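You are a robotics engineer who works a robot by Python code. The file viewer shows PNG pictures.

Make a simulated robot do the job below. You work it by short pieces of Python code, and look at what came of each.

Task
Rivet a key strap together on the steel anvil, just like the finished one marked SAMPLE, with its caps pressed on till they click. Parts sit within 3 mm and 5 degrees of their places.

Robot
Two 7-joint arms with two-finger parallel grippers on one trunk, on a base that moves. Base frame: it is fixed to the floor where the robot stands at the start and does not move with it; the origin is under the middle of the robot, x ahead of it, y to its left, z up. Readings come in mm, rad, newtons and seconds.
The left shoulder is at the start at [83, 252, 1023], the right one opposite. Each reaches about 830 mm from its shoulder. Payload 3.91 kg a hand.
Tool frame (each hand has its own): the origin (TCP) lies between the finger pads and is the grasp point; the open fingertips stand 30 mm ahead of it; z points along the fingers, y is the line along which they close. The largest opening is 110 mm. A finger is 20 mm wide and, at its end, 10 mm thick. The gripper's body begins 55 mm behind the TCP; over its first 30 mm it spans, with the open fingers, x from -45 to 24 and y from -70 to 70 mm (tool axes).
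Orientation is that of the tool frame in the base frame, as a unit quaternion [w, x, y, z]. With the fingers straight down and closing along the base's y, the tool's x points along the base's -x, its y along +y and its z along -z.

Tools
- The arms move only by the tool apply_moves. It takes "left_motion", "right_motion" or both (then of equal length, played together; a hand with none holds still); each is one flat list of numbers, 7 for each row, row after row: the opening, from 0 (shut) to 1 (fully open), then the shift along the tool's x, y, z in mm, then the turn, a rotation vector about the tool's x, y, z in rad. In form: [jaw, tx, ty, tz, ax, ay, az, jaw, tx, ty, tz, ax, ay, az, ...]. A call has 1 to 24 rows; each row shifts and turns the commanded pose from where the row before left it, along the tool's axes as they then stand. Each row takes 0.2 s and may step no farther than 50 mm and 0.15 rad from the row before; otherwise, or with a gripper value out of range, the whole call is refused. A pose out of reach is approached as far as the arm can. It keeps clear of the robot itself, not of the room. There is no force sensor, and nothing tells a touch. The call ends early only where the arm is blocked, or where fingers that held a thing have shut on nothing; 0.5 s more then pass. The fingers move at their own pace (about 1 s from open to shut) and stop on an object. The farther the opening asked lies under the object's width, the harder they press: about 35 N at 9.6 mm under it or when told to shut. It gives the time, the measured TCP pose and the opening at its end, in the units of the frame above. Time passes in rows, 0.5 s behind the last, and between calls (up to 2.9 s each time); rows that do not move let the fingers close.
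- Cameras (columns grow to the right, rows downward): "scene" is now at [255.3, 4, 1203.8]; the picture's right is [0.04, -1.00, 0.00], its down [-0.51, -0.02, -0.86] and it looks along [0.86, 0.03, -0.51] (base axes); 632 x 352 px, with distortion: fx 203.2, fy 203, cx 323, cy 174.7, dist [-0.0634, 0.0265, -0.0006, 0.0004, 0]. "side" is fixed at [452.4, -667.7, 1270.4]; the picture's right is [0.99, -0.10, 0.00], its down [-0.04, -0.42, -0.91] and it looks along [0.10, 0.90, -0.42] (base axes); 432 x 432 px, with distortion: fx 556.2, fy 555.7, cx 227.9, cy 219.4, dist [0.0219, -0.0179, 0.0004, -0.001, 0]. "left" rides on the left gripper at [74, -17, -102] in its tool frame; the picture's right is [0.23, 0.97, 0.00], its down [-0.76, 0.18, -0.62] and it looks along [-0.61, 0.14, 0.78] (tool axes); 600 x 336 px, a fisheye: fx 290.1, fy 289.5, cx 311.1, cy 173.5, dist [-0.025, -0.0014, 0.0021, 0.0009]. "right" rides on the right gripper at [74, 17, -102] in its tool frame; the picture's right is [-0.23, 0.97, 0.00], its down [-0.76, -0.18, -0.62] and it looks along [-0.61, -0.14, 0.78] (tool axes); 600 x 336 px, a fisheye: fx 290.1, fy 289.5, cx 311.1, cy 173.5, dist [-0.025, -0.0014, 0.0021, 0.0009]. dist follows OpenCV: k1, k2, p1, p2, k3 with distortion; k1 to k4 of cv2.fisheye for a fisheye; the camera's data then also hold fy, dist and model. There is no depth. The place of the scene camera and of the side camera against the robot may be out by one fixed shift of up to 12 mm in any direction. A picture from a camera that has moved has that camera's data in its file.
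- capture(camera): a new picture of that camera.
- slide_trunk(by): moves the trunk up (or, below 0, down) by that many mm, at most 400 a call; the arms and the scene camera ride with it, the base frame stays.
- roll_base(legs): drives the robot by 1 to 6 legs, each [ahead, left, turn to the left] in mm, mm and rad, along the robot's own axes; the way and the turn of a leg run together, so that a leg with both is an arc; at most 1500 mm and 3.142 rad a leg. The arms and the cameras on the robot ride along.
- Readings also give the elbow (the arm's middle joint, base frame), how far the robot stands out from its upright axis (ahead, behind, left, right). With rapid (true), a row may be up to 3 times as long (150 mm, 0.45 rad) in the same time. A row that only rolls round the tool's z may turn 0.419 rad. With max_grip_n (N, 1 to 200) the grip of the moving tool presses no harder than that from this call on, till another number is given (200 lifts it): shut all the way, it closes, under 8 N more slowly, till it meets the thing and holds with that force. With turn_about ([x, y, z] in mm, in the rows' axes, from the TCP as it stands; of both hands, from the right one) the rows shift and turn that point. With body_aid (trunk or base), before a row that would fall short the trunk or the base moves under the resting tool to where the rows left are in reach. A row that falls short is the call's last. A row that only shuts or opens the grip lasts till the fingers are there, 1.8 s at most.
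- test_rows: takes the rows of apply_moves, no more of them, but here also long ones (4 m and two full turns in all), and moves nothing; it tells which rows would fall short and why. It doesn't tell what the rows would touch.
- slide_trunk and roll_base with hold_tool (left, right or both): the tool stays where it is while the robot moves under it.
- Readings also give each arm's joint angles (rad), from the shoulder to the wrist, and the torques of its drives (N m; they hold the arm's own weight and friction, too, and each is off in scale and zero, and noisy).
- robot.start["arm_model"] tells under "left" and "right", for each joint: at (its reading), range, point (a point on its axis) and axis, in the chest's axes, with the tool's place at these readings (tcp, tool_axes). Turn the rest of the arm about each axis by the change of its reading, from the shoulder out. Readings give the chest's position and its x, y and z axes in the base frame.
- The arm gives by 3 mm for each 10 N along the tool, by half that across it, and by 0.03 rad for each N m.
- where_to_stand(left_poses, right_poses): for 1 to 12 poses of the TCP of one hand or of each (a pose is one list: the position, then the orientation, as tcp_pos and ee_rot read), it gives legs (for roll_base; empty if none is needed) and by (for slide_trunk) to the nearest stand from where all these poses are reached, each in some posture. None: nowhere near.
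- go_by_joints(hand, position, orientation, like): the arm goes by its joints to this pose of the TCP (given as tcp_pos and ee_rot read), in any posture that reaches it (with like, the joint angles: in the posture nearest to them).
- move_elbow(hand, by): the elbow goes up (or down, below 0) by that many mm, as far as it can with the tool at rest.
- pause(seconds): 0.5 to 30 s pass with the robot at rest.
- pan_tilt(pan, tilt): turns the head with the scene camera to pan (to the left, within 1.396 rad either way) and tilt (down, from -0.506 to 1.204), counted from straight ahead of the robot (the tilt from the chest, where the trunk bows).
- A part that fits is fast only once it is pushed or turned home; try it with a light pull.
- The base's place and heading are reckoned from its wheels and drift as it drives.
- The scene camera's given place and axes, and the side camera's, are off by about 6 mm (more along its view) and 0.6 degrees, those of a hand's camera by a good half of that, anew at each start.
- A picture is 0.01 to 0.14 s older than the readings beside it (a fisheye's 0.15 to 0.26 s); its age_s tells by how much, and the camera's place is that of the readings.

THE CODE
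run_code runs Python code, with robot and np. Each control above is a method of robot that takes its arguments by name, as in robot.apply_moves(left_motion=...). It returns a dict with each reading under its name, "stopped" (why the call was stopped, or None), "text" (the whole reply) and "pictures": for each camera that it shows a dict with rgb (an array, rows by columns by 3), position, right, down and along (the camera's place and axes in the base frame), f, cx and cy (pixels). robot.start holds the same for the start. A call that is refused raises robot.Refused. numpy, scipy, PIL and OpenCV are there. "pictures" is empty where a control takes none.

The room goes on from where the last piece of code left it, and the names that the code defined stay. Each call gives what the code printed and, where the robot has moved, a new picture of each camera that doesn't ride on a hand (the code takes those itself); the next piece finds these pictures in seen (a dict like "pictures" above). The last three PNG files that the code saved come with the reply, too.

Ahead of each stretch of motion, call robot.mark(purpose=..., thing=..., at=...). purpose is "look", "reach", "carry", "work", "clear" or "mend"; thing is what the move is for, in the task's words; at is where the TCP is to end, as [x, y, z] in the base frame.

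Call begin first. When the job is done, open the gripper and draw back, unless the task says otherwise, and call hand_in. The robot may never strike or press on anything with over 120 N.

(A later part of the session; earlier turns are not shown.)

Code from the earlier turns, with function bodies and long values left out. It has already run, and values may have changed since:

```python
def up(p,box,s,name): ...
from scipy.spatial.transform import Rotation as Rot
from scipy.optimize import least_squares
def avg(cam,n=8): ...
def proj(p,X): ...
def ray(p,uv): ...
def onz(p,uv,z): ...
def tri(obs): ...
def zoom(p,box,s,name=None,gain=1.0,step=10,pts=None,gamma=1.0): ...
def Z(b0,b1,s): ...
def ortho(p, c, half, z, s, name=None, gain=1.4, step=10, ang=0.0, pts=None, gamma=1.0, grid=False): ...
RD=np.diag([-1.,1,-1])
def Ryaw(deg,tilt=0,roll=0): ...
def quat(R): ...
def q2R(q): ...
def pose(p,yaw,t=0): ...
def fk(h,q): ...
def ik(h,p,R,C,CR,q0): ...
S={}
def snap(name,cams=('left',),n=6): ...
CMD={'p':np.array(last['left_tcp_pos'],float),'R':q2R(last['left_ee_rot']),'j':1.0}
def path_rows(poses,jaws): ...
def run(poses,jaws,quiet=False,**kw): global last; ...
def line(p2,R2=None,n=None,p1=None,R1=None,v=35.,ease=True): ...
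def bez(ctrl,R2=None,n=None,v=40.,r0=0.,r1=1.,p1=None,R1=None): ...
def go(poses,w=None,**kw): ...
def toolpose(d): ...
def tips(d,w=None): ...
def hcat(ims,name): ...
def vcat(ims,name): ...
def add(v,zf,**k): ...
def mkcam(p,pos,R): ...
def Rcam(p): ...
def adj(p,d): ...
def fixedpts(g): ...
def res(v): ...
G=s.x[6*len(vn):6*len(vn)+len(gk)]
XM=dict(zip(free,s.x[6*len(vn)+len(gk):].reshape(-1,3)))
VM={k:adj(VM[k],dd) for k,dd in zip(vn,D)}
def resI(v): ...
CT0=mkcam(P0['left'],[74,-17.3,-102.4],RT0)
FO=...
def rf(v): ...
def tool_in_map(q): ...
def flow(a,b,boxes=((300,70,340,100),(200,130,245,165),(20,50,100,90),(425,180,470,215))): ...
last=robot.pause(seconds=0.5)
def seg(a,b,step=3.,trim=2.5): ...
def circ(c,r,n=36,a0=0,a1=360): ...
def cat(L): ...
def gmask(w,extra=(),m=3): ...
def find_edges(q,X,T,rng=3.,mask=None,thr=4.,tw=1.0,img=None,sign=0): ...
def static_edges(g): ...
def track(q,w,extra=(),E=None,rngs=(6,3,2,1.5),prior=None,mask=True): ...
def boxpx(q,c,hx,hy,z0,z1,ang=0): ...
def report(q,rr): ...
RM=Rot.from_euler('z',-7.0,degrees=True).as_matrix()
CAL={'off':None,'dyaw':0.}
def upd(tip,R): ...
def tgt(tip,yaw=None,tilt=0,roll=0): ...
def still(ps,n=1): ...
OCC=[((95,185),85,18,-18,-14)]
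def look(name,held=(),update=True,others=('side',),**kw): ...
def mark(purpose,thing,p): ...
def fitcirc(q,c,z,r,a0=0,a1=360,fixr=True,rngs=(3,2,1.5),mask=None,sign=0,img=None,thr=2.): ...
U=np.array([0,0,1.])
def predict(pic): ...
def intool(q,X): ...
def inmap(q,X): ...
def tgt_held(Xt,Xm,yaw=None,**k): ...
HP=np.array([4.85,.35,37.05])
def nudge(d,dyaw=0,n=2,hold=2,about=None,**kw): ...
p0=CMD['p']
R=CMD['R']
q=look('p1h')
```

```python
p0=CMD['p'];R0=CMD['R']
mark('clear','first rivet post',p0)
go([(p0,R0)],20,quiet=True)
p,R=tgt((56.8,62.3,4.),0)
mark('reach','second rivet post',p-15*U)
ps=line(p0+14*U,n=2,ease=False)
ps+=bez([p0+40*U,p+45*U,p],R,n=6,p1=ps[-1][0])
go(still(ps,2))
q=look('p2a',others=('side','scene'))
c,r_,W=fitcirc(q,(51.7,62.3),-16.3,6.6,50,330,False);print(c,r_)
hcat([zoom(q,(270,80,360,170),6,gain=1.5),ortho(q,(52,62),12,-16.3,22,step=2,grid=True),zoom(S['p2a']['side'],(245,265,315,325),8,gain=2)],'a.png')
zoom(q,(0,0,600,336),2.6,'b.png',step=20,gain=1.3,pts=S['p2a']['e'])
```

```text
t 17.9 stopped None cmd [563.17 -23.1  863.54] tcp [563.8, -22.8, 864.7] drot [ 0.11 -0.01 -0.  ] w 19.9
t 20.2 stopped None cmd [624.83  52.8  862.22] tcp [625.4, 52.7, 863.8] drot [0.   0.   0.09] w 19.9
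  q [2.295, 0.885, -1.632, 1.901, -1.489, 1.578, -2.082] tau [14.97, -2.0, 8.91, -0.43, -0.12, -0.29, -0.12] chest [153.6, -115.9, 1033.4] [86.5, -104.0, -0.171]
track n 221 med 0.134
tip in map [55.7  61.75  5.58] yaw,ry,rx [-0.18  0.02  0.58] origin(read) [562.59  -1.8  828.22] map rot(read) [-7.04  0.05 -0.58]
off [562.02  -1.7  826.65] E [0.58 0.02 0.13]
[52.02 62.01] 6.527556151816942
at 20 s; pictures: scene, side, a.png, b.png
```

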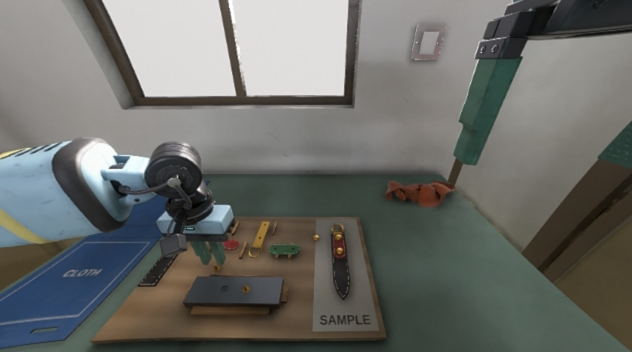

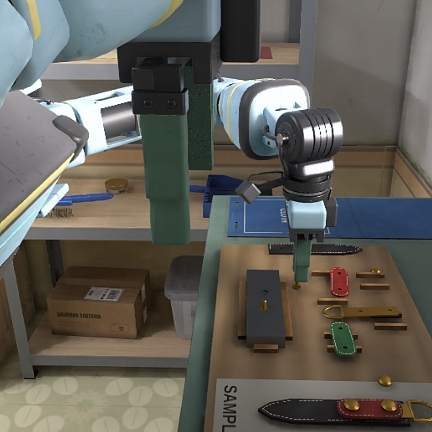

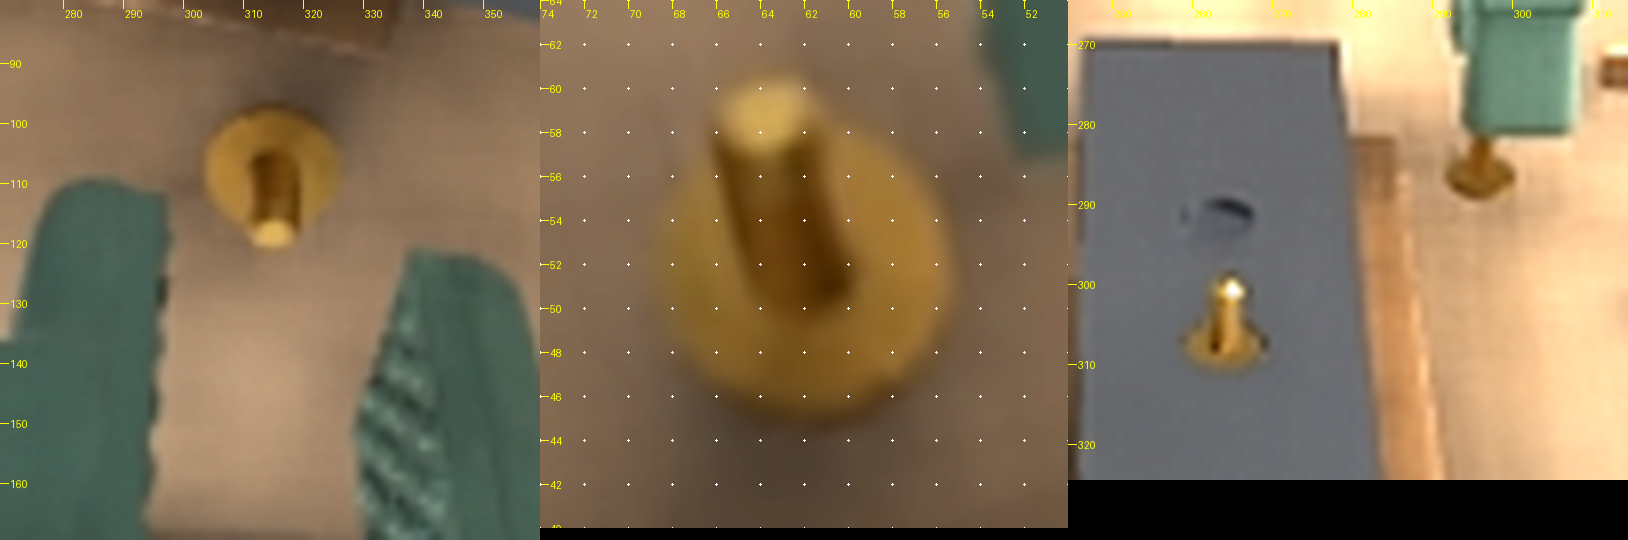

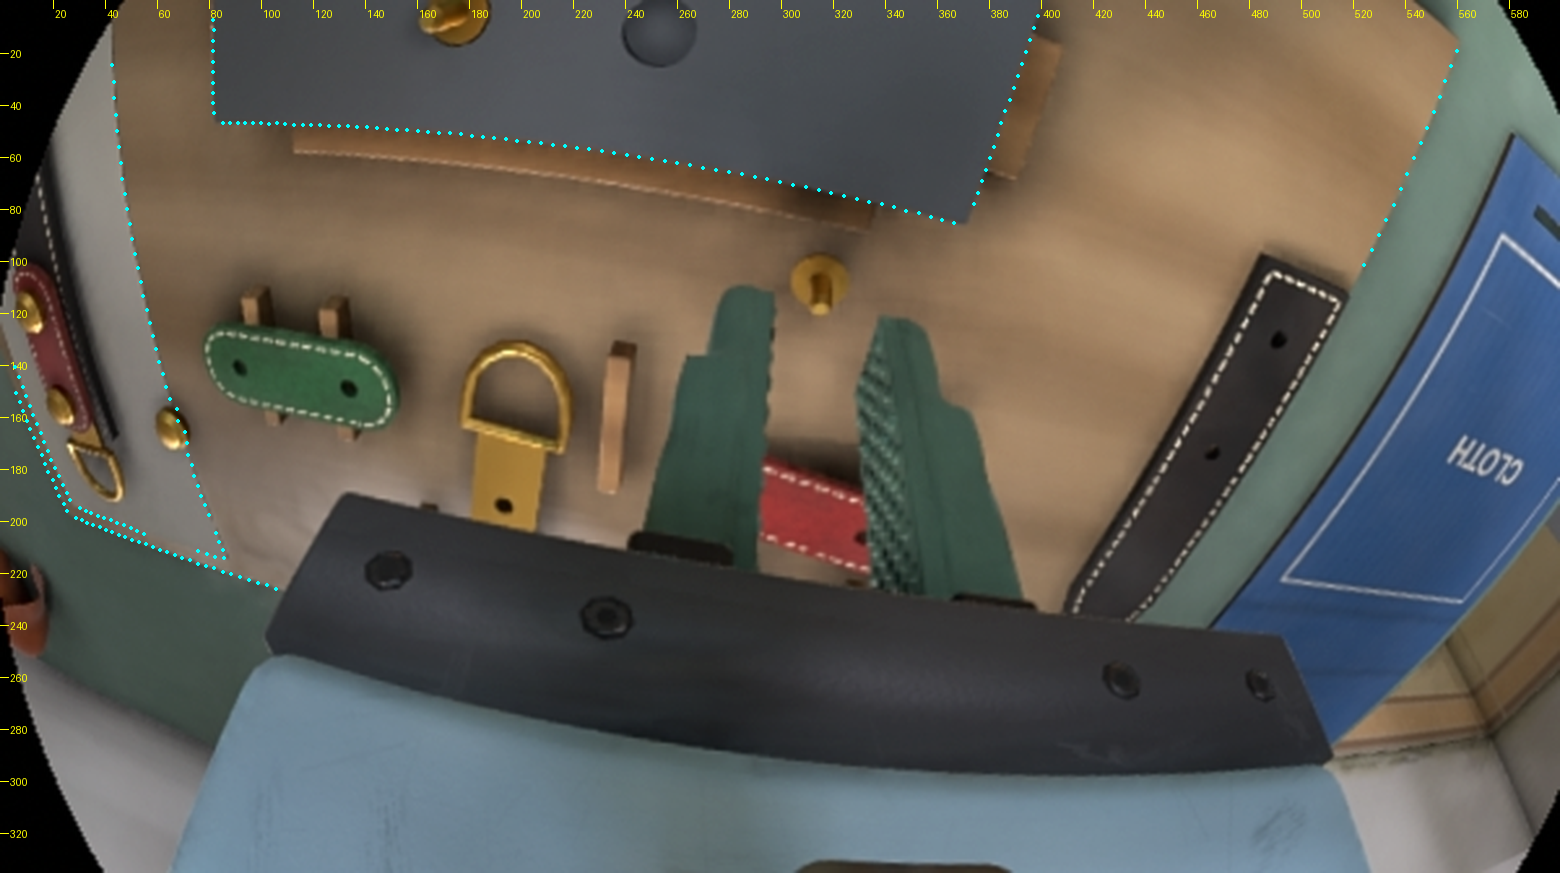

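```python
p,R=tgt((57.0,61.7,-11.2))
mark('reach','second rivet post',p)
ps=still(line(p,R,n=3),1)
run(ps+[ps[-1]],[CMD['j']]*len(ps)+[0.])
q=look('p2b')
c,r_,W=fitcirc(q,(52,62),-18,6.5,135,225,True,rngs=(2,1.5));HP=intool(q,[c[0],c[1],-18]);print(c,HP)
hcat([zoom(q,(270,90,360,170),6,gain=1.5),ortho(q,(52,62),12,-16.3,22,step=2,grid=True)],'a.png')
```

```text
t 22.2 stopped None cmd [626.12  52.59 845.45] tcp [626.1, 52.2, 846.0] drot [ 0.11 -0.01  0.09] w 4.3
  q [2.262, 0.885, -1.642, 1.901, -1.52, 1.55, -2.082] tau [16.11, -1.4, 8.65, 0.15, -0.04, -0.31, -0.08] chest [153.5, -115.9, 1033.4] [86.5, -104.0, -0.171]
track n 203 med 0.098
tip in map [ 56.89  61.89 -13.02] yaw,ry,rx [-0.13  0.05  0.66] origin(read) [562.09  -2.24 829.02] map rot(read) [-7.1   0.03 -0.54]
off [562.1   -1.9  828.47] E [0.66 0.05 0.18]
[52.27 62.32] [ 4.62  0.36 34.98]
at 22 s; pictures: scene, side, a.png
```

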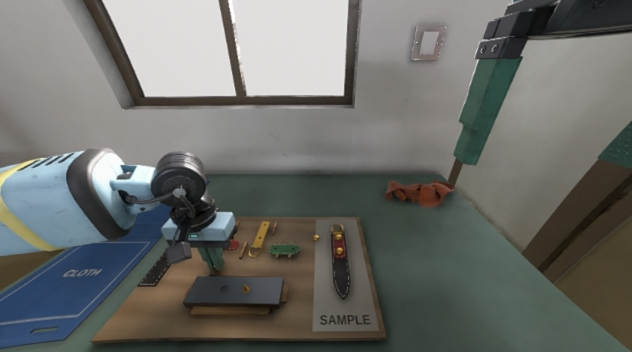

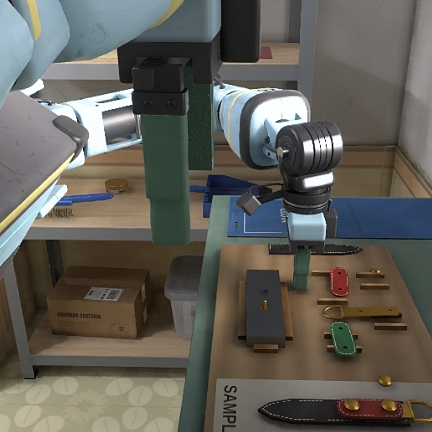

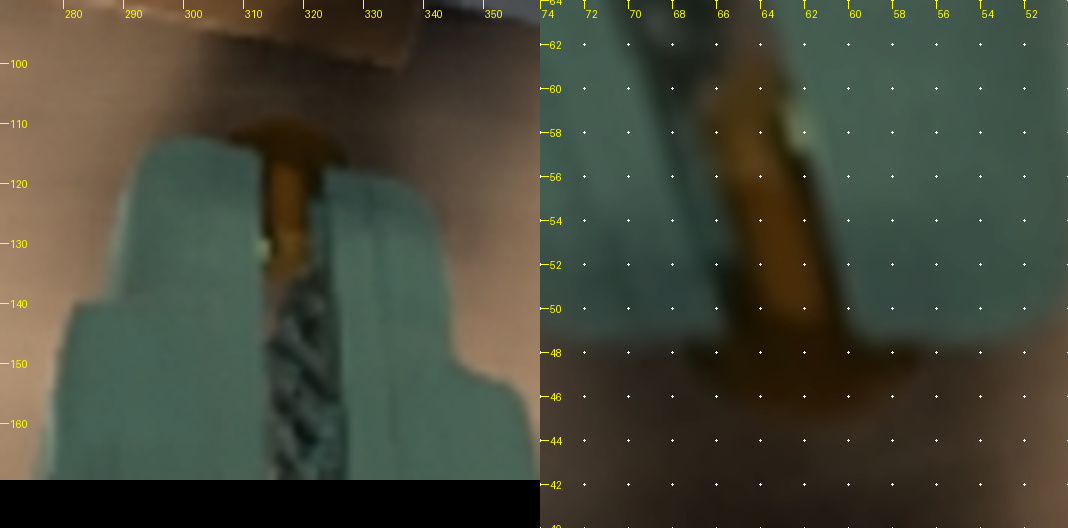

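```python
HP=np.array([5.0,.36,35.0])
p,R=tgt_held(HP,(-.4,20,2.8),0)
mark('carry','second rivet post into the anvil',p-4.5*U)
p0=CMD['p']
ps=bez([p0+40*U,p0+48*U,p+28*U,p+6*U],R,n=7)
ps+=line(p,R,n=2,p1=ps[-1][0],R1=R)
print(np.array([RM.T@(a-30*U-CAL['off']) for a,b in ps]))
go(still(ps,2))
q=look('p2c')
print('head',inmap(q,HP))
hcat([zoom(q,(270,90,360,170),6,gain=1.5),ortho(q,(0,20),12,0,22,step=2,grid=True,gain=2,pts=circ((0,20,0),6.8)[0]),ortho(q,(0,-20),12,0,22,step=2,grid=True,gain=2,pts=circ((0,-20,0),6.8)[0])],'a.png')
```

```text
[[56.83 61.84 -3.04]
 [55.5  60.76 11.89]
 [47.18 54.03 25.81]
 [32.81 42.41 30.03]
 [18.85 31.11 28.23]
 [ 8.2  22.49 22.25]
 [ 4.6  19.58 13.79]
 [ 4.6  19.58 10.79]
 [ 4.6  19.58  7.79]]
t 24.5 stopped None cmd [569.06  16.97 866.26] tcp [567.6, 18.2, 866.4] drot [ 0.11 -0.01 -0.04] w 4.3
  q [2.297, 0.845, -1.616, 2.08, -1.477, 1.573, -1.861] tau [15.13, -1.2, 8.26, 0.17, 0.03, -0.18, -0.07] chest [152.2, -114.5, 1036.0] [86.5, -104.0, -0.171]
track n 292 med 0.125
tip in map [ 4.95 19.54  6.99] yaw,ry,rx [-0.21  0.07  0.5 ] origin(read) [560.31  -0.53 829.41] map rot(read) [-7.01 -0.01 -0.39]
off [561.76  -1.82 829.28] E [ 0.5   0.07 -0.03]
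head [-0.05 19.96  2.  ]
at 25 s; pictures: scene, side, a.png
```

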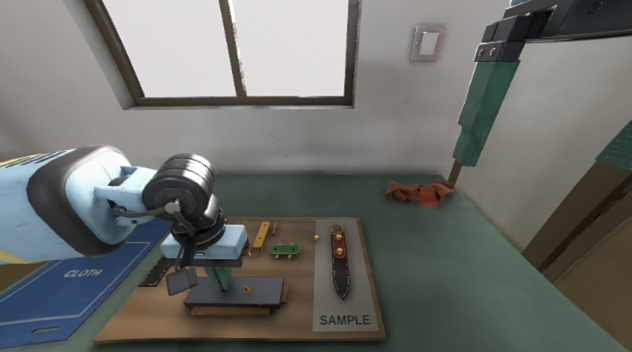

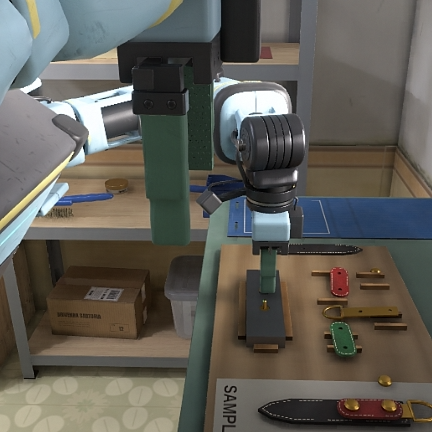

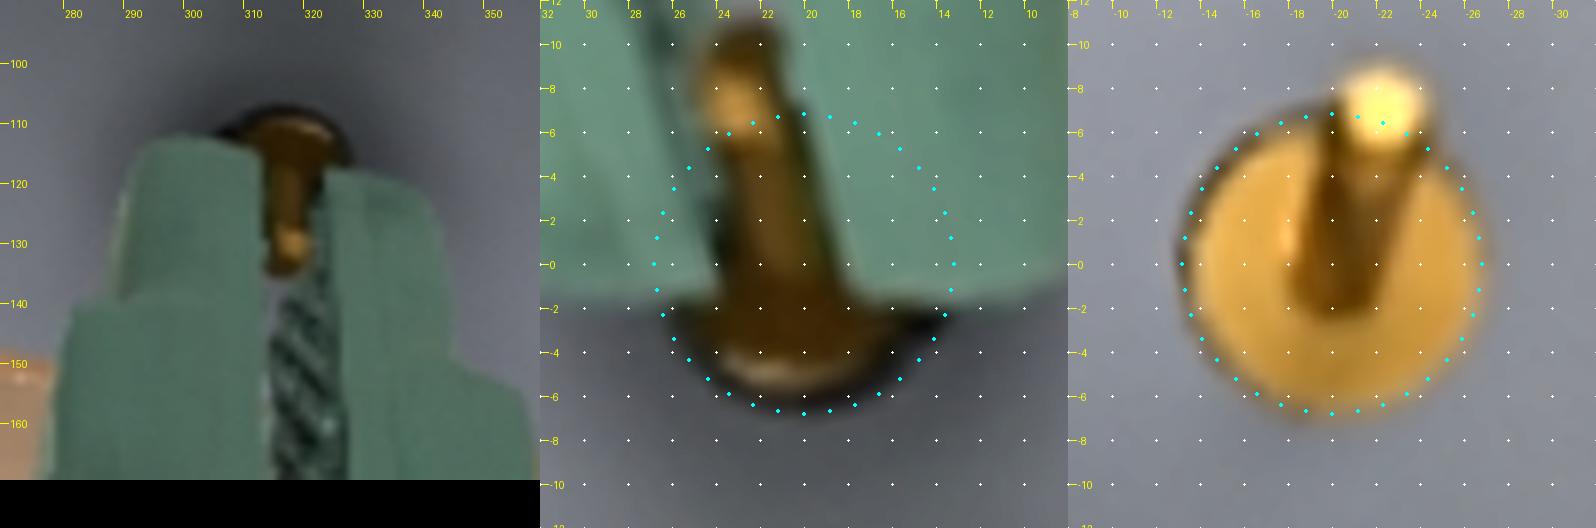

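```python
nudge((0,0,-4.6),n=3)
q=look('p2d')
print('head',inmap(q,HP))
hcat([zoom(q,(270,90,360,170),6,gain=1.5),ortho(q,(0,20),12,0,22,step=2,grid=True,gain=2,pts=circ((0,20,0),6.8)[0])],'a.png')
hcat([ortho(VM[k],(95,185),(90,28),-14,6,step=10,grid=True,gain=2.) for k in ('left0','left1','p2a','p2b')],'b.png')
```

```text
t 25.6 stopped None cmd [569.06  16.97 861.66] tcp [569.3, 16.7, 863.9] drot [ 0.11 -0.01 -0.04] w 4.3
  q [2.288, 0.845, -1.618, 2.082, -1.485, 1.567, -1.861] tau [14.23, -1.23, 7.31, 0.1, 0.18, -0.2, -0.12] chest [152.2, -114.5, 1036.1] [86.5, -104.0, -0.171]
track n 286 med 0.119
tip in map [ 5.06 19.6   3.4 ] yaw,ry,rx [-0.21  0.03  0.49] origin(read) [561.89  -2.07 830.5 ] map rot(read) [-7.02  0.02 -0.38]
off [561.64  -1.86 828.26] E [ 0.49  0.03 -0.02]
head [ 0.06 20.02 -1.59]
at 26 s; pictures: scene, side, a.png, b.png
```

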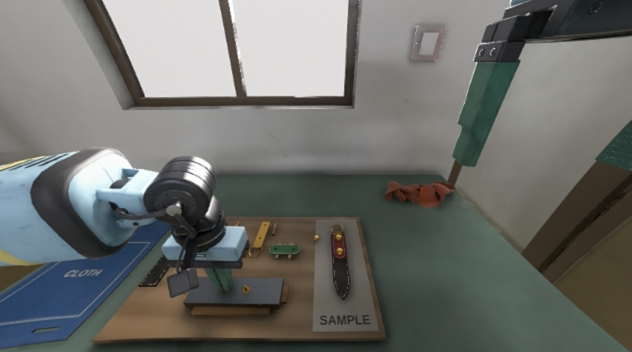

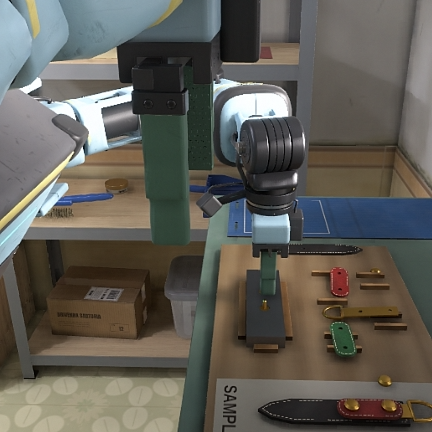

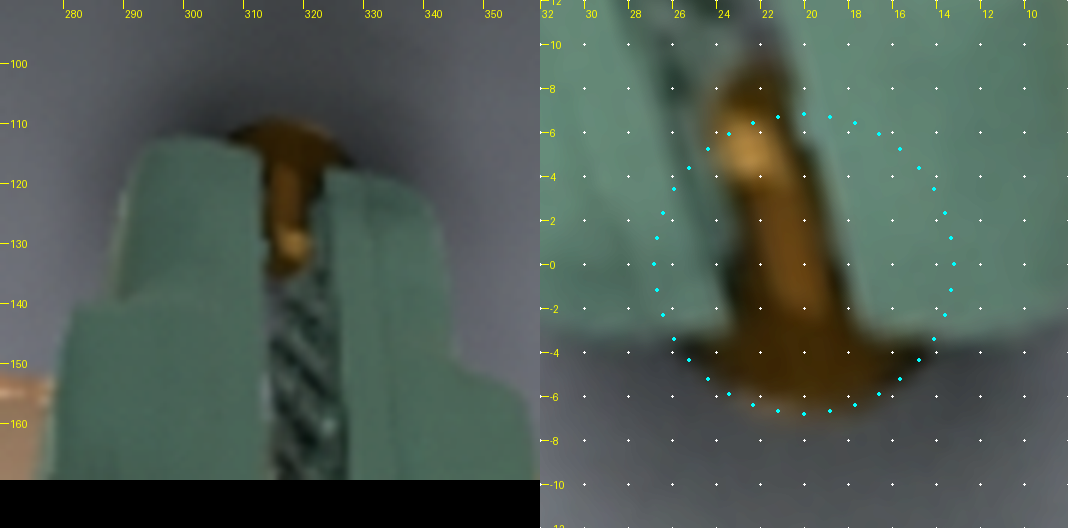

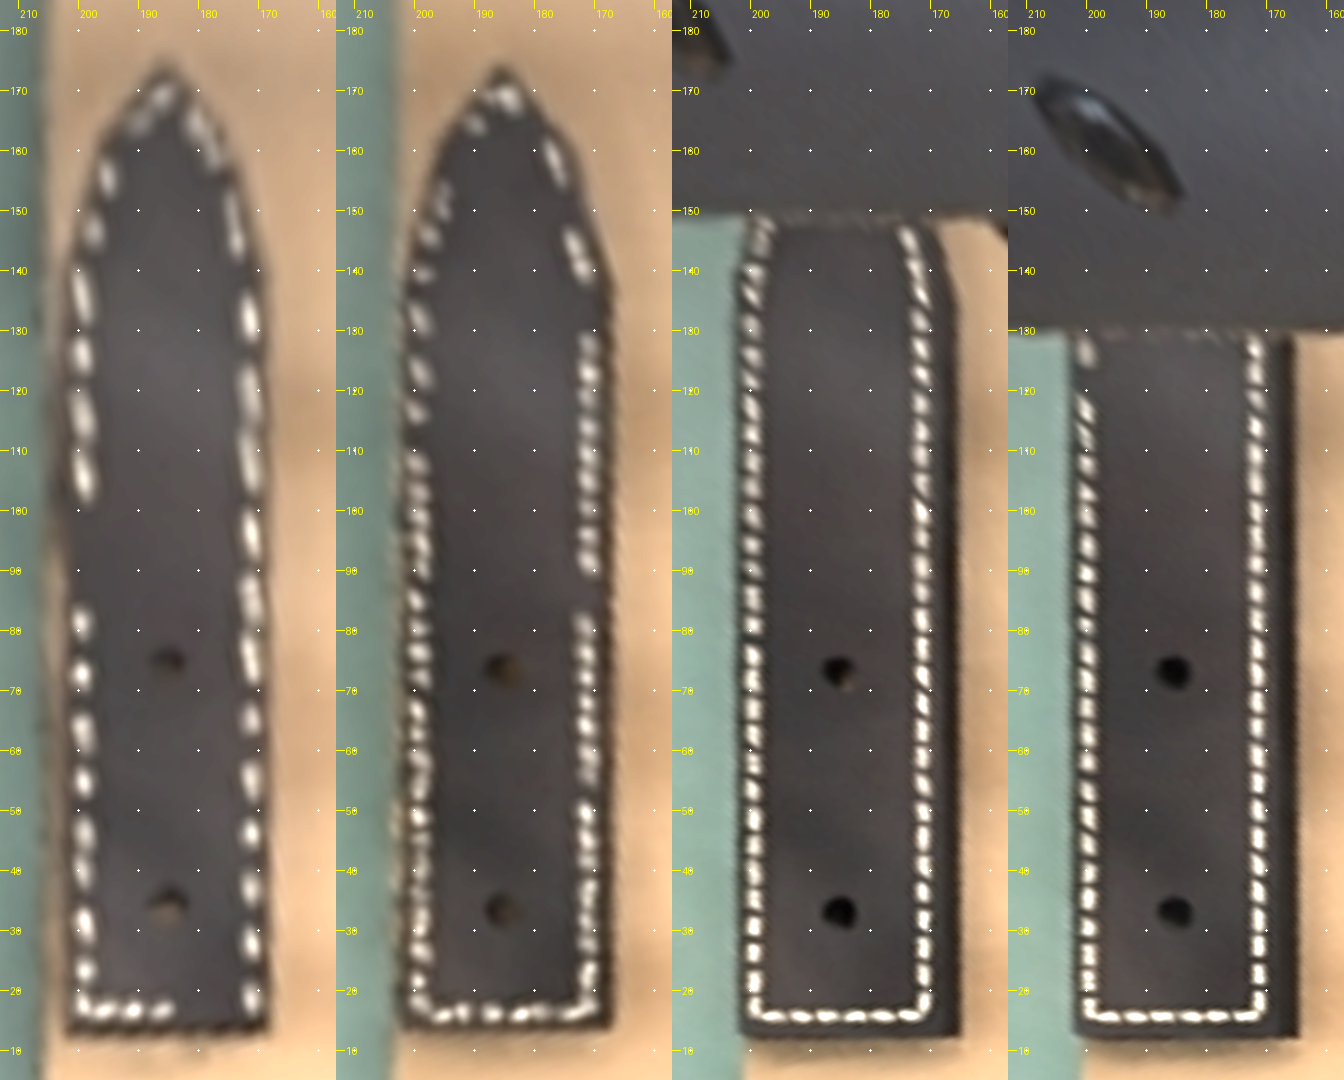

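```python
p0=CMD['p'];R0=CMD['R']
mark('clear','second rivet post',p0)
go([(p0,R0)],20,quiet=True)
p,R=tgt((73.2,185.0,-5.),0.15)
mark('reach','black strap',p-12*U)
ps=line(p0+15*U,n=2,ease=False)
ps+=bez([p0+45*U,p+60*U,p],R,n=8,p1=ps[-1][0])
ps=still(ps,2)
run(ps,[20/110]*3+[48/110]*(len(ps)-3))
q=look('k1',others=('side','scene'))
hcat([ortho(q,(55,185),(45,30),-14,10,step=5,grid=True,gain=2),zoom(S['k1']['side'],(245,225,325,325),8,gain=2)],'a.png')
zoom(q,(0,0,600,336),2.6,'b.png',step=20,gain=1.3,pts=S['k1']['e'])
```

```text
t 26.2 stopped None cmd [569.06  16.97 861.66] tcp [568.6, 16.3, 862.0] drot [ 0.11 -0.01 -0.04] w 20.1
t 28.9 stopped None cmd [656.85 172.84 853.26] tcp [657.7, 172.0, 853.5] drot [-0.12 -0.11  0.06] w 47.9
  q [2.25, 1.115, -1.609, 1.785, -1.531, 1.592, -2.417] tau [13.6, -1.71, 8.48, 0.59, -0.1, -0.33, -0.08] chest [152.3, -114.5, 1035.6] [86.5, -104.0, -0.171]
track n 75 med 0.072
tip in map [ 73.5  185.81  -4.84] yaw,ry,rx [0.18 0.32 0.38] origin(read) [562.16  -3.53 828.34] map rot(read) [-6.95 -0.37 -0.54]
off [561.25  -2.63 828.1 ] E [0.38 0.32 0.01]
at 29 s; pictures: scene, side, a.png, b.png
```

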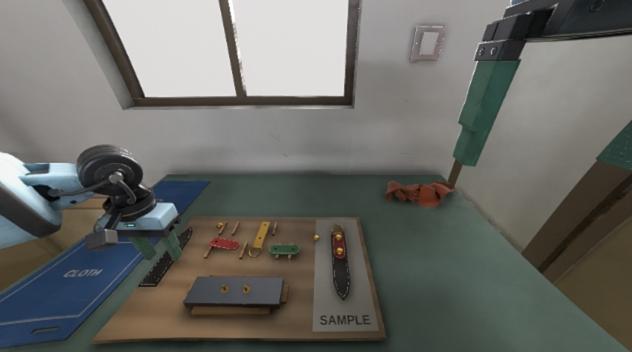

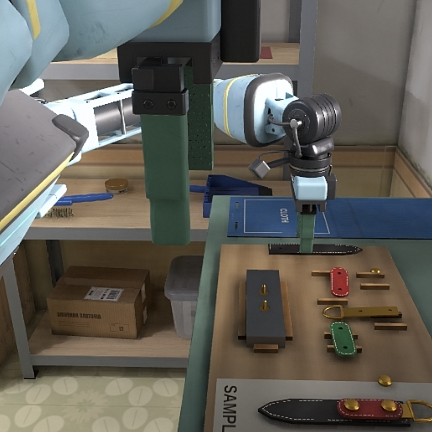

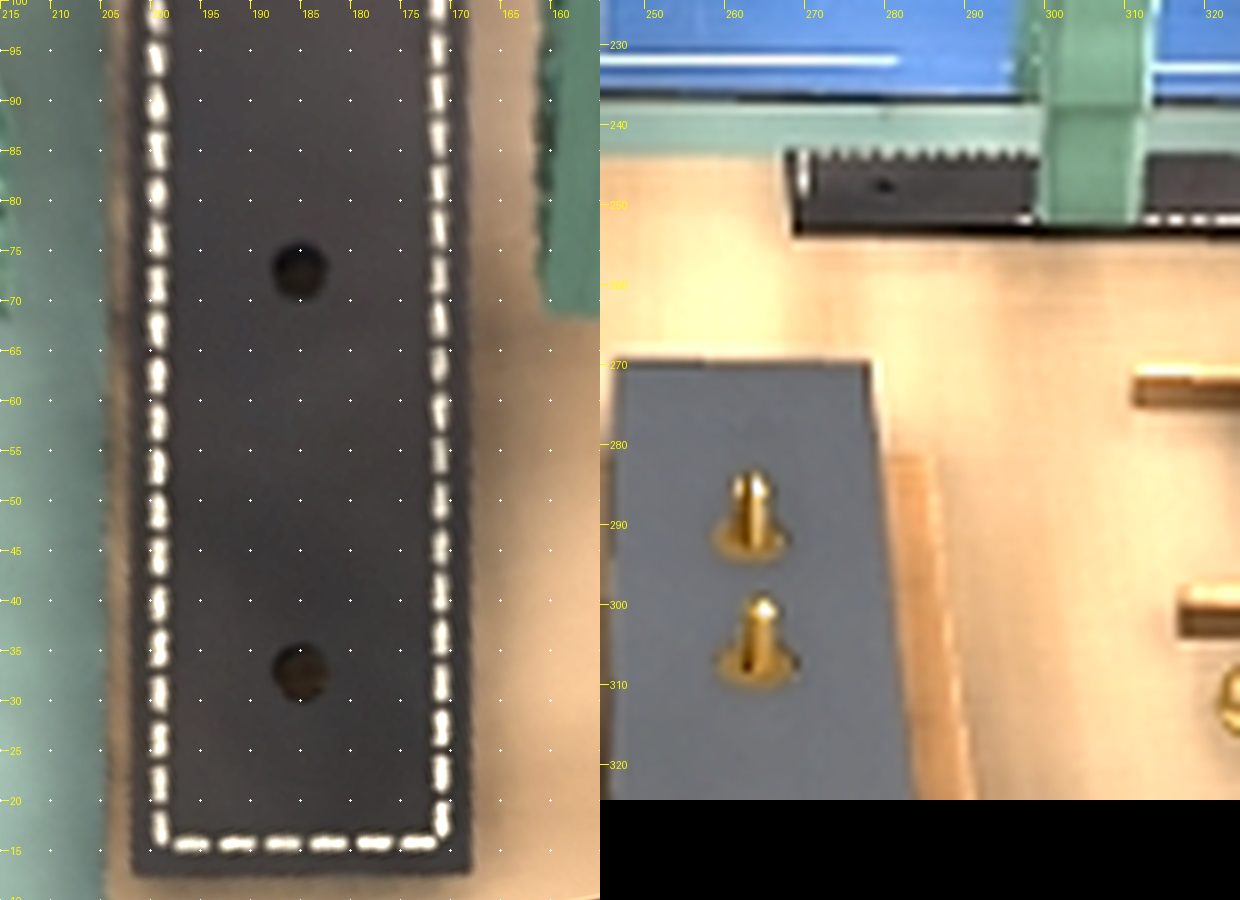

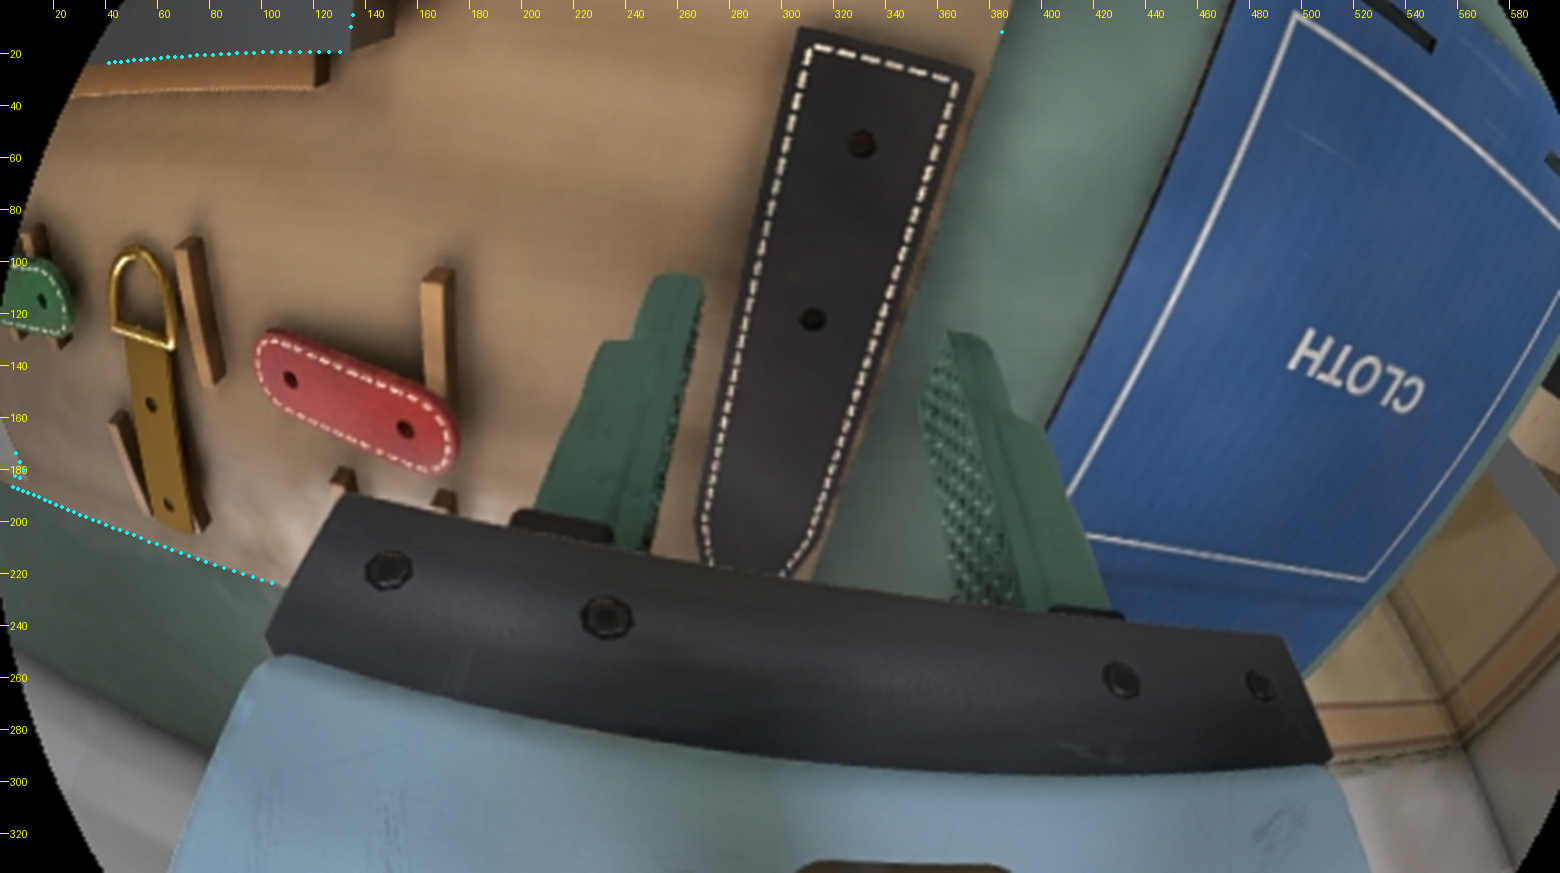

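```python
def hole(q,X,r=2.8,rngs=(2.5,1.5,1.2),nrm=None):
    c,r2,W=fitcirc(q,X[:2],X[2],r,0,360,False,rngs=rngs,sign=-1,thr=1.5)
    err=np.median(abs(np.linalg.norm(W-c,axis=1)-r2))
    return proj(q,[c[0],c[1],X[2]])[0],c,r2,err,len(W)
def find_ridge(q,X,T,rng,mask):
    e1,n,o1=find_edges(q,X,T,rng,mask,sign=1,thr=10); e2,n,o2=find_edges(q,X,T,rng,mask,sign=-1,thr=10)
    return (e1+e2)/2,n,o1&o2
cl={'c0':dict(left0=(320,76),left1=(480.6,11.5),k1=(497.8,5),p2a=(577.4,90),p1b=(497.2,169),left2b=(524.3,170)),
    'c1':dict(left0=(282.5,166.5),left1=(444.2,109.7),p2a=(492.5,222.3),p1f=(508.5,253)),
    'c2':dict(left0=(371,193),left1=(514.3,132.7),k1=(524.1,222.6),p2a=(561.5,231)),
    'c3':dict(left0=(420.5,116.5),left1=(550.3,51),p1b=(576.5,194),left2b=(582.7,190))}
CL=np.array([tri([(VM[k],uv) for k,uv in o.items()])[0] for o in cl.values()]);print(CL)
HN=['gL','gR','yN','yF','rL','rR','kN','kF']
BV={'left0':109.8,'left1':109.8,'left2':23.8,'left2b':23.8,'p1a':19.5,'p1b':19.9,'p1c':19.6,'p1e':4.1,'p1f':4.1,'p1h':4.1,'p2a':19.9,'p2b':4.3,'p2c':4.3,'k1':47.9}
def cloth_edges(C): return cat([(C[i]+np.linspace(.06,.94,20)[:,None]*(C[(i+1)%4]-C[i]),np.tile((C[(i+1)%4]-C[i])/100,(20,1))) for i in range(4)])
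def static_edges(g):
    F={k:np.array(v,float) for k,v in fixedpts(g).items()};L=[]
    for a,b,n in(('anvNL','anvFL',20),('anvFL','anvFR',66),('anvFR','anvNR',20),('anvNR','anvNL',66),('bNL','bFL',56),('bFL','bFR',70),('bFR','bNR',25),('papN','papF',50),('papF','papFR',12),('papFR','papNR',25),('papNR','papN',20)):
        l=np.linalg.norm(F[b]-F[a]); L.append((F[a]+np.linspace(2.5/l,1-2.5/l,n)[:,None]*(F[b]-F[a]),np.tile((F[b]-F[a])/l,(n,1))))
    return L
def observe(q,w,ex,rg=2.,holes=None):
    M=gmask(w,ex); X,T=cat(static_edges(G)); o={'e':find_edges(q,X,T,rg,M)}
    X,T=cloth_edges(CL); o['c']=find_ridge(q,X,T,rg+2,M); o['h']={}
    M=gmask(w,ex[len(OCC):],m=7)
    for n in (HN if holes is None else holes):
        u=np.round(proj(q,XM[n])[0]).astype(int)
        if 0<=u[0]<600 and 0<=u[1]<336 and M[u[1],u[0]]==0:
            try:
                uv,c,r2,err,m=hole(q,XM[n])
                if 2.1<r2<3.6 and err<.25 and m>30: o['h'][n]=uv
            except Exception: pass
    return o
OBS={k:observe(VM[k],w,[boxpx(VM[k],(93,185),82,16,-18,-14)]) for k,w in BV.items()}
for k in OBS: print(k,OBS[k]['e'][2].sum(),OBS[k]['c'][2].sum(),list(OBS[k]['h']))
def vres(q,o,XE,XC,XH):
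    e,n,ok=o['e']; r=[np.sum((proj(q,XE[ok])-e[ok])*n[ok],1)]
    e,n,ok=o['c']
    if ok.any(): r.append(np.sum((proj(q,XC[ok])-e[ok])*n[ok],1))
    for h,uv in o['h'].items(): r.append(np.tile(proj(q,XH[h])[0]-uv,6))
    return np.concatenate(r)
def bundle(keys,intr=False):
    nk=len(keys)
    def un(v):
        D=v[:6*nk].reshape(-1,6); v=v[6*nk:]; return D,v[:12],v[12:24].reshape(4,3),dict(zip(HN,v[24:24+3*len(HN)].reshape(-1,3))),v[-5:]
    def f(v):
        D,g,C,XH,I=un(v); XE=cat(static_edges(g))[0]; XC=cloth_edges(C)[0]; r=[(g-G)*.01,I*(.05 if intr else 1e3)]
        for k,dd in zip(keys,D):
            q=adj(VM[k],dd); q['f']+=I[0];q['fy']+=I[1];q['cx']+=I[2];q['cy']+=I[3]; q['dist']=q['dist']+[I[4]*.005,0,0,0]
            r.append(vres(q,OBS[k],XE,XC,XH))
        return np.concatenate(r)
    s=least_squares(f,np.r_[np.zeros(6*nk),G,CL.ravel(),np.array([XM[h] for h in HN]).ravel(),np.zeros(5)],loss='soft_l1',f_scale=.25,x_scale='jac',max_nfev=25)
    print('cost',s.cost,'med',np.median(abs(s.fun))); return un(s.x)
keys=list(BV)
for intr in (True,False):
    D,g,C,XH,I=bundle(keys,intr); print(I,g,C,XH,sep='\n')
    for k,dd in zip(keys,D):
        p,R=tool_in_map(adj(VM[k],dd)); print(k,p+30*R[:,2],Rot.from_matrix(R@RD).as_euler('zyx',degrees=True))
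```

```text
[[-29.33 272.28 -26.91]
 [130.43 271.7  -27.51]
 [131.   430.31 -26.84]
 [-29.29 431.87 -27.77]]
left0 311 80 ['gL', 'gR', 'yN', 'yF', 'kF']
left1 144 80 ['gL', 'gR', 'yN', 'yF', 'rL', 'rR', 'kN', 'kF']
left2 214 60 ['kN']
left2b 217 59 ['kN']
p1a 150 53 []
p1b 227 48 ['gR']
p1c 259 48 ['gL', 'gR']
p1e 227 46 ['gL', 'gR']
p1f 233 54 ['kN', 'kF']
p1h 233 53 ['kN', 'kF']
p2a 193 55 ['gL', 'gR', 'yN', 'kN', 'kF']
p2b 184 47 ['gL', 'gR', 'kN', 'kF']
p2c 243 56 ['kN', 'kF']
k1 85 68 ['gL', 'yN', 'yF', 'rL', 'rR', 'kN', 'kF']
cost 57.68519056580357 med 0.06768514004700152
[ 0.9   0.37  0.25 -0.27 -0.29]
[  50.23   17.89  -82.64  219.86 -263.88  204.24  -59.87  210.31 -254.82 -145.05   19.85   -0.07]
[[-29.35 270.56 -26.84]
 [129.94 270.29 -26.67]
 [130.1  428.14 -26.63]
 [-29.19 428.73 -26.95]]
{'gL': array([100.16, -55.05,  -6.99]), 'gR': array([100.27, -95.03,  -7.03]), 'yN': array([134.3 , -10.53,  -9.57]), 'yF': array([173.86, -14.26,  -4.19]), 'rL': array([120.1 ,  90.88,  -7.71]), 'rR': array([115.83,  51.57, -13.03]), 'kN': array([ 32.89, 184.06, -13.72]), 'kF': array([ 72.84, 184.27, -13.69])}
left0 [-69.87 244.09 201.69] [7.4  0.27 0.37]
left1 [ 77.02  61.6  201.61] [-2.72  0.09  0.42]
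left2 [-47.42  36.44  37.4 ] [-0.52 -0.08  0.44]
left2b [-49.36  36.57  32.85] [-0.34 -0.04  0.43]
p1a [-47.92  39.12  -9.75] [0.12 0.02 0.49]
p1b [-38.77 112.46  -2.04] [ 0.11 -0.3   0.92]
p1c [-37.06 128.87   3.91] [0.16 0.01 0.47]
p1e [-36.46 129.02 -11.56] [ 0.12 -0.03  0.47]
p1f [  5.02 -20.54   8.75] [0.18 0.   0.45]
p1h [  4.36 -20.56   5.73] [ 0.15 -0.05  0.45]
p2a [55.62 61.95  5.48] [-0.16 -0.02  0.44]
p2b [ 56.88  62.06 -13.15] [-0.15  0.02  0.49]
p2c [ 4.48 19.6   7.29] [-0.15  0.02  0.47]
k1 [ 73.44 185.17  -5.2 ] [0.25 0.08 0.34]
cost 57.99322690931009 med 0.06778595237250815
[ 0. -0.  0. -0.  0.]
[  50.12   17.86  -81.47  219.27 -263.74  204.31  -59.68  209.79 -254.7  -145.03   19.85   -0.1 ]
[[-29.51 270.71 -26.75]
 [129.54 270.33 -26.67]
 [129.58 428.36 -26.64]
 [-29.5  429.12 -26.89]]
{'gL': array([ 99.92, -55.13,  -6.98]), 'gR': array([ 99.99, -95.08,  -7.01]), 'yN': array([133.99, -10.64,  -9.58]), 'yF': array([173.48, -14.39,  -4.23]), 'rL': array([119.86,  90.8 ,  -7.73]), 'rR': array([115.56,  51.49, -13.02]), 'kN': array([ 32.73, 184.09, -13.7 ]), 'kF': array([ 72.62, 184.28, -13.69])}
left0 [-69.02 244.2  201.43] [7.38 0.34 0.36]
left1 [ 77.63  61.39 200.89] [-2.75  0.12  0.41]
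left2 [-46.86  36.41  37.03] [-0.55 -0.07  0.42]
left2b [-48.8   36.55  32.49] [-0.38 -0.04  0.41]
p1a [-47.43  39.1  -10.02] [0.09 0.01 0.47]
p1b [-38.34 112.45  -2.27] [ 0.09 -0.29  0.89]
p1c [-36.64 128.86   3.68] [0.13 0.02 0.44]
p1e [-36.07 129.   -11.76] [ 0.09 -0.03  0.44]
p1f [  5.45 -20.6    8.4 ] [0.13 0.01 0.43]
p1h [  4.78 -20.62   5.38] [ 0.1  -0.04  0.43]
p2a [55.9  61.85  5.18] [-0.2  -0.01  0.41]
p2b [ 57.13  61.95 -13.41] [-0.18  0.03  0.46]
p2c [ 4.88 19.54  6.96] [-0.19  0.02  0.45]
k1 [ 73.62 185.13  -5.42] [0.22 0.12 0.3 ]
at 29 s; pictures: none, as the robot has not moved
```

```python
G=g.copy();G[2]=-70;CL=C.copy();XM.update(XH)
for k,dd in zip(keys,D): VM[k]=adj(VM[k],dd)
VK=[k for k in keys if k not in('left0','left1','p1b','k1')]
def rf(v):
    q=adj(CT0,v[:6]); X=[(sx*v[6],sy*(w/2+v[7]),30) for w,sx,sy,_ in FO]
    zz=np.mean([(Rcam(VM[k])@Rcam(q).T)[:2,2] for k in VK],0)
    return np.r_[((proj(q,X)-[o[3] for o in FO])/.35).ravel(),v[:3]/3,v[3:6]/.005,zz/.0005]
sf=least_squares(rf,np.r_[np.zeros(6),10,0]); print(sf.x[:3],sf.x[3:6]*57.3,sf.x[6:],sf.fun[:14]*.35)
CT=adj(CT0,sf.x[:6])
def track(q,w,extra=(),rngs=(6,3,2,1.5),holes=None):
    XE=cat(static_edges(G))[0];XC=cloth_edges(CL)[0];q0=q
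    for i,rg in enumerate(rngs):
        o=observe(q,w,list(extra),rg,holes=holes if i>=1 else [])
        def f(d):
            qq=adj(q,d); r=vres(qq,o,XE,XC,XM)
            return np.r_[r,np.tile(Rot.from_matrix(Rcam(qq)@Rcam(q0).T).as_rotvec()*57.3*(2 if i==0 else .3),4)]
        s=least_squares(f,np.zeros(6),loss='cauchy',f_scale=rg/5,x_scale=[1,1,1,.005,.005,.005]); q=adj(q,s.x)
    print('track',o['e'][2].sum(),o['c'][2].sum(),list(o['h']),'med',np.median(abs(s.fun)).round(3))
    q['obs']=o
    return q,np.vstack([o['e'][0][o['e'][2]],o['c'][0][o['c'][2]]]+[[u] for u in o['h'].values()])
def predict(pic):
    Rb=q2R(last['left_ee_rot']); R=RM.T@Rb
    tip=RM.T@(np.array(last['left_tcp_pos'])+30*Rb[:,2]-np.array([561.7,-2.3,829.1])); p=tip-30*R[:,2]
    return mkcam(pic,p+R@CT['position'],R@Rcam(CT))
OCC=[((93,184.5),82,16,-18,-14)]
for k in ('p1b','p1e','p2b'): report(VM[k],S[k]['r'])
q=look('k1')
p,R=tgt((73.,184.0,-17.0),0.27)
mark('reach','black strap',p)
go(still(line(p,R,n=4),2))
q=look('k2')
hcat([ortho(q,(55,185),(45,35),-14,10,step=5,grid=True,gain=2),zoom(S['k2']['side'],(265,225,335,275),10,gain=2)],'a.png')
```

```text
[ 1.53 -2.63 -0.76] [-0.16  0.02 -0.4 ] [9.61 0.73] [ 0.31 -0.55 -0.46  0.7  -0.06  0.22  0.12 -0.84 -0.01  0.46  0.41  0.04 -0.37 -0.1 ]
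tip in map [-38.41 112.51  -2.15] yaw,ry,rx [-0.1  -0.29  0.47] origin(read) [561.67  -2.51 829.45] map rot(read) [-6.78 -0.16  0.23]
tip in map [-36.14 129.07 -11.64] yaw,ry,rx [-0.09 -0.02  0.01] origin(read) [562.15  -1.69 829.54] map rot(read) [-6.79  0.01  0.22]
tip in map [ 57.06  62.02 -13.29] yaw,ry,rx [-0.36  0.04  0.03] origin(read) [561.91  -2.34 829.29] map rot(read) [-6.86 -0.04  0.08]
track 78 67 ['gL', 'yN', 'yF', 'rL', 'rR', 'kN', 'kF'] med 0.058
tip in map [ 73.54 185.19  -5.28] yaw,ry,rx [ 0.04  0.14 -0.13] origin(read) [562.19  -2.91 828.78] map rot(read) [-6.8  -0.26 -0.01]
off [561.28  -2.01 828.55] E [-0.13  0.14 -0.14]
t 30.2 stopped None cmd [656.16 171.72 841.55] tcp [656.5, 173.6, 841.7] drot [-0.11  0.01 -0.17] w 47.9
  q [2.227, 1.117, -1.616, 1.792, -1.546, 1.567, -2.412] tau [14.92, -2.3, 9.03, -0.24, -0.01, -0.17, -0.09] chest [152.3, -114.5, 1035.6] [86.5, -104.0, -0.171]
track 76 63 ['yN', 'yF', 'rL', 'rR', 'kN', 'kF'] med 0.081
tip in map [ 72.31 184.01 -17.05] yaw,ry,rx [ 0.09  0.14 -0.14] origin(read) [562.3   -0.29 828.75] map rot(read) [-6.86 -0.15  0.01]
off [561.96  -2.11 828.59] E [-0.14  0.14 -0.32]
at 30 s; pictures: scene, side, a.png
```

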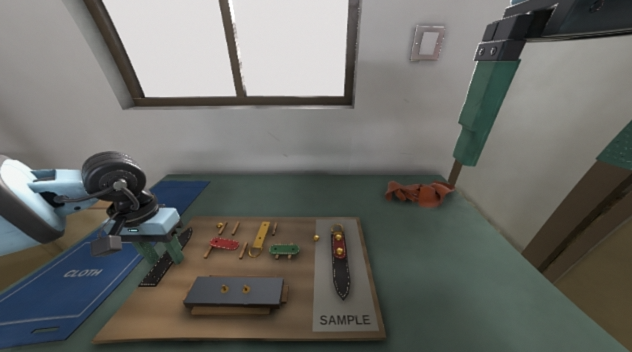

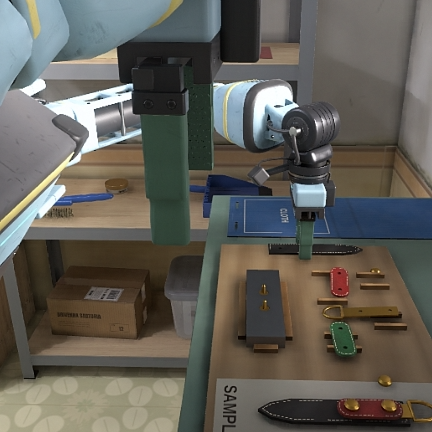

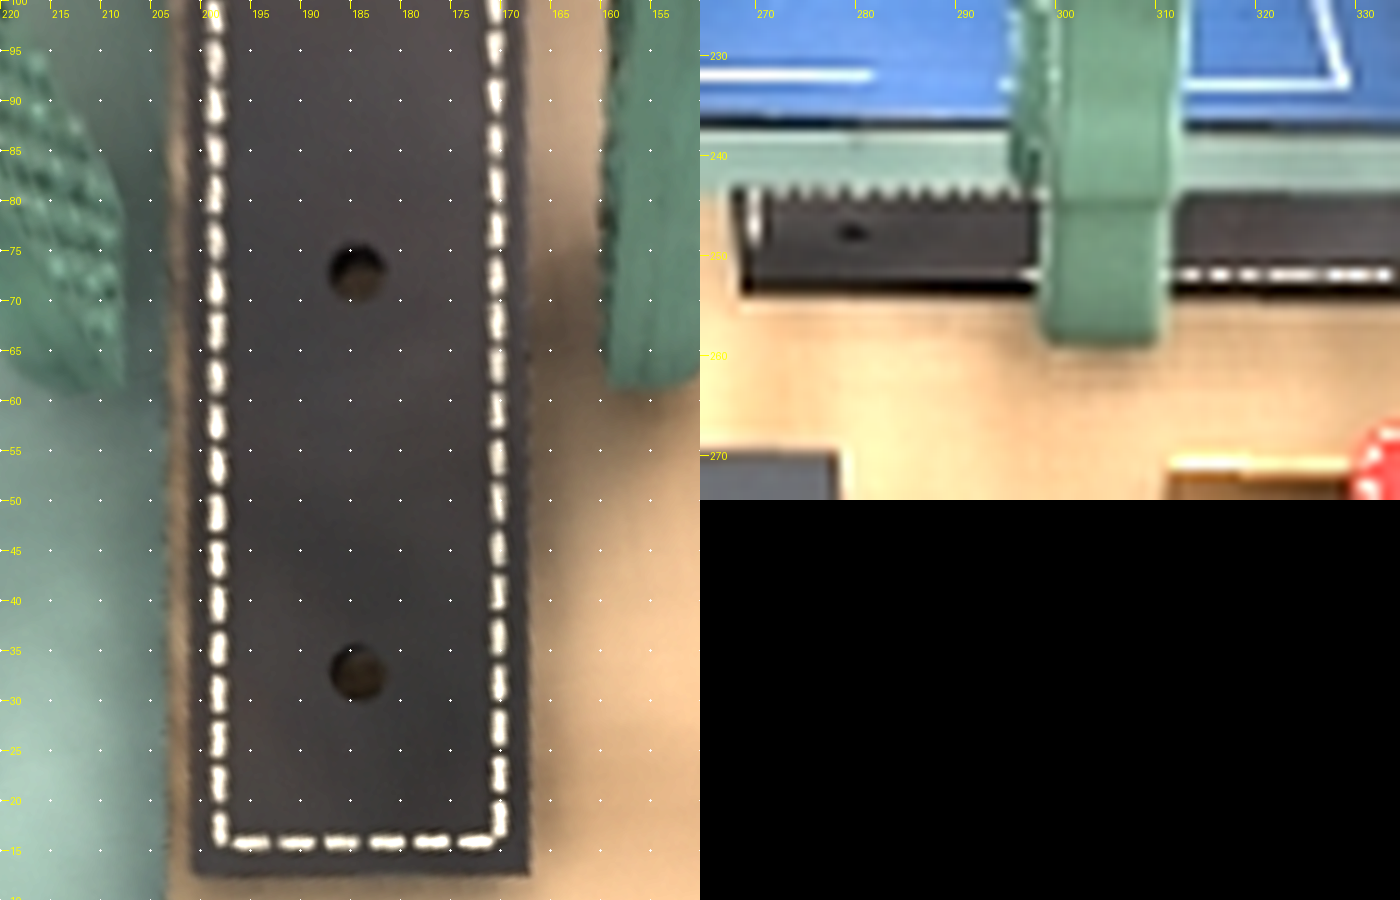

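```python
go([(CMD['p'],CMD['R'])],0,max_grip_n=20)
HN=['gL','gR','yN','yF','rL','rR']
q=look('k3')
for n in('kN','kF'):
    uv,c,r2,err,m=hole(q,XM[n]); print(n,uv,c,r2,err,m,intool(q,[c[0],c[1],XM[n][2]]))
hcat([ortho(q,(55,185),(45,35),-13.7,10,step=5,grid=True,gain=2),zoom(S['k3']['side'],(265,225,335,275),10,gain=2)],'a.png')
```

```text
t 31.6 stopped None cmd [656.16 171.72 841.55] tcp [656.5, 173.5, 841.7] drot [-0.11  0.01 -0.17] w 33.6
  q [2.227, 1.115, -1.614, 1.792, -1.546, 1.569, -2.412] tau [14.86, -1.99, 8.57, 0.04, -0.08, -0.18, -0.13] chest [152.3, -114.5, 1035.6] [86.5, -104.0, -0.171]
track 73 67 ['yN', 'yF', 'rL', 'rR'] med 0.067
tip in map [ 72.71 184.22 -17.02] yaw,ry,rx [ 0.08  0.09 -0.13] origin(read) [561.87  -0.54 828.72] map rot(read) [-6.84 -0.1   0.  ]
off [561.54  -2.26 828.57] E [-0.13  0.09 -0.33]
kN [334.2   63.76] [ 32.66 184.08] 2.8727867587963107 0.038530508411228626 40 [40.06 -0.1  26.75]
kF [313.84 134.87] [ 72.49 184.27] 2.8136390222820222 0.07112762119000404 40 [ 0.23  0.05 26.67]
at 32 s; pictures: scene, side, a.png
```

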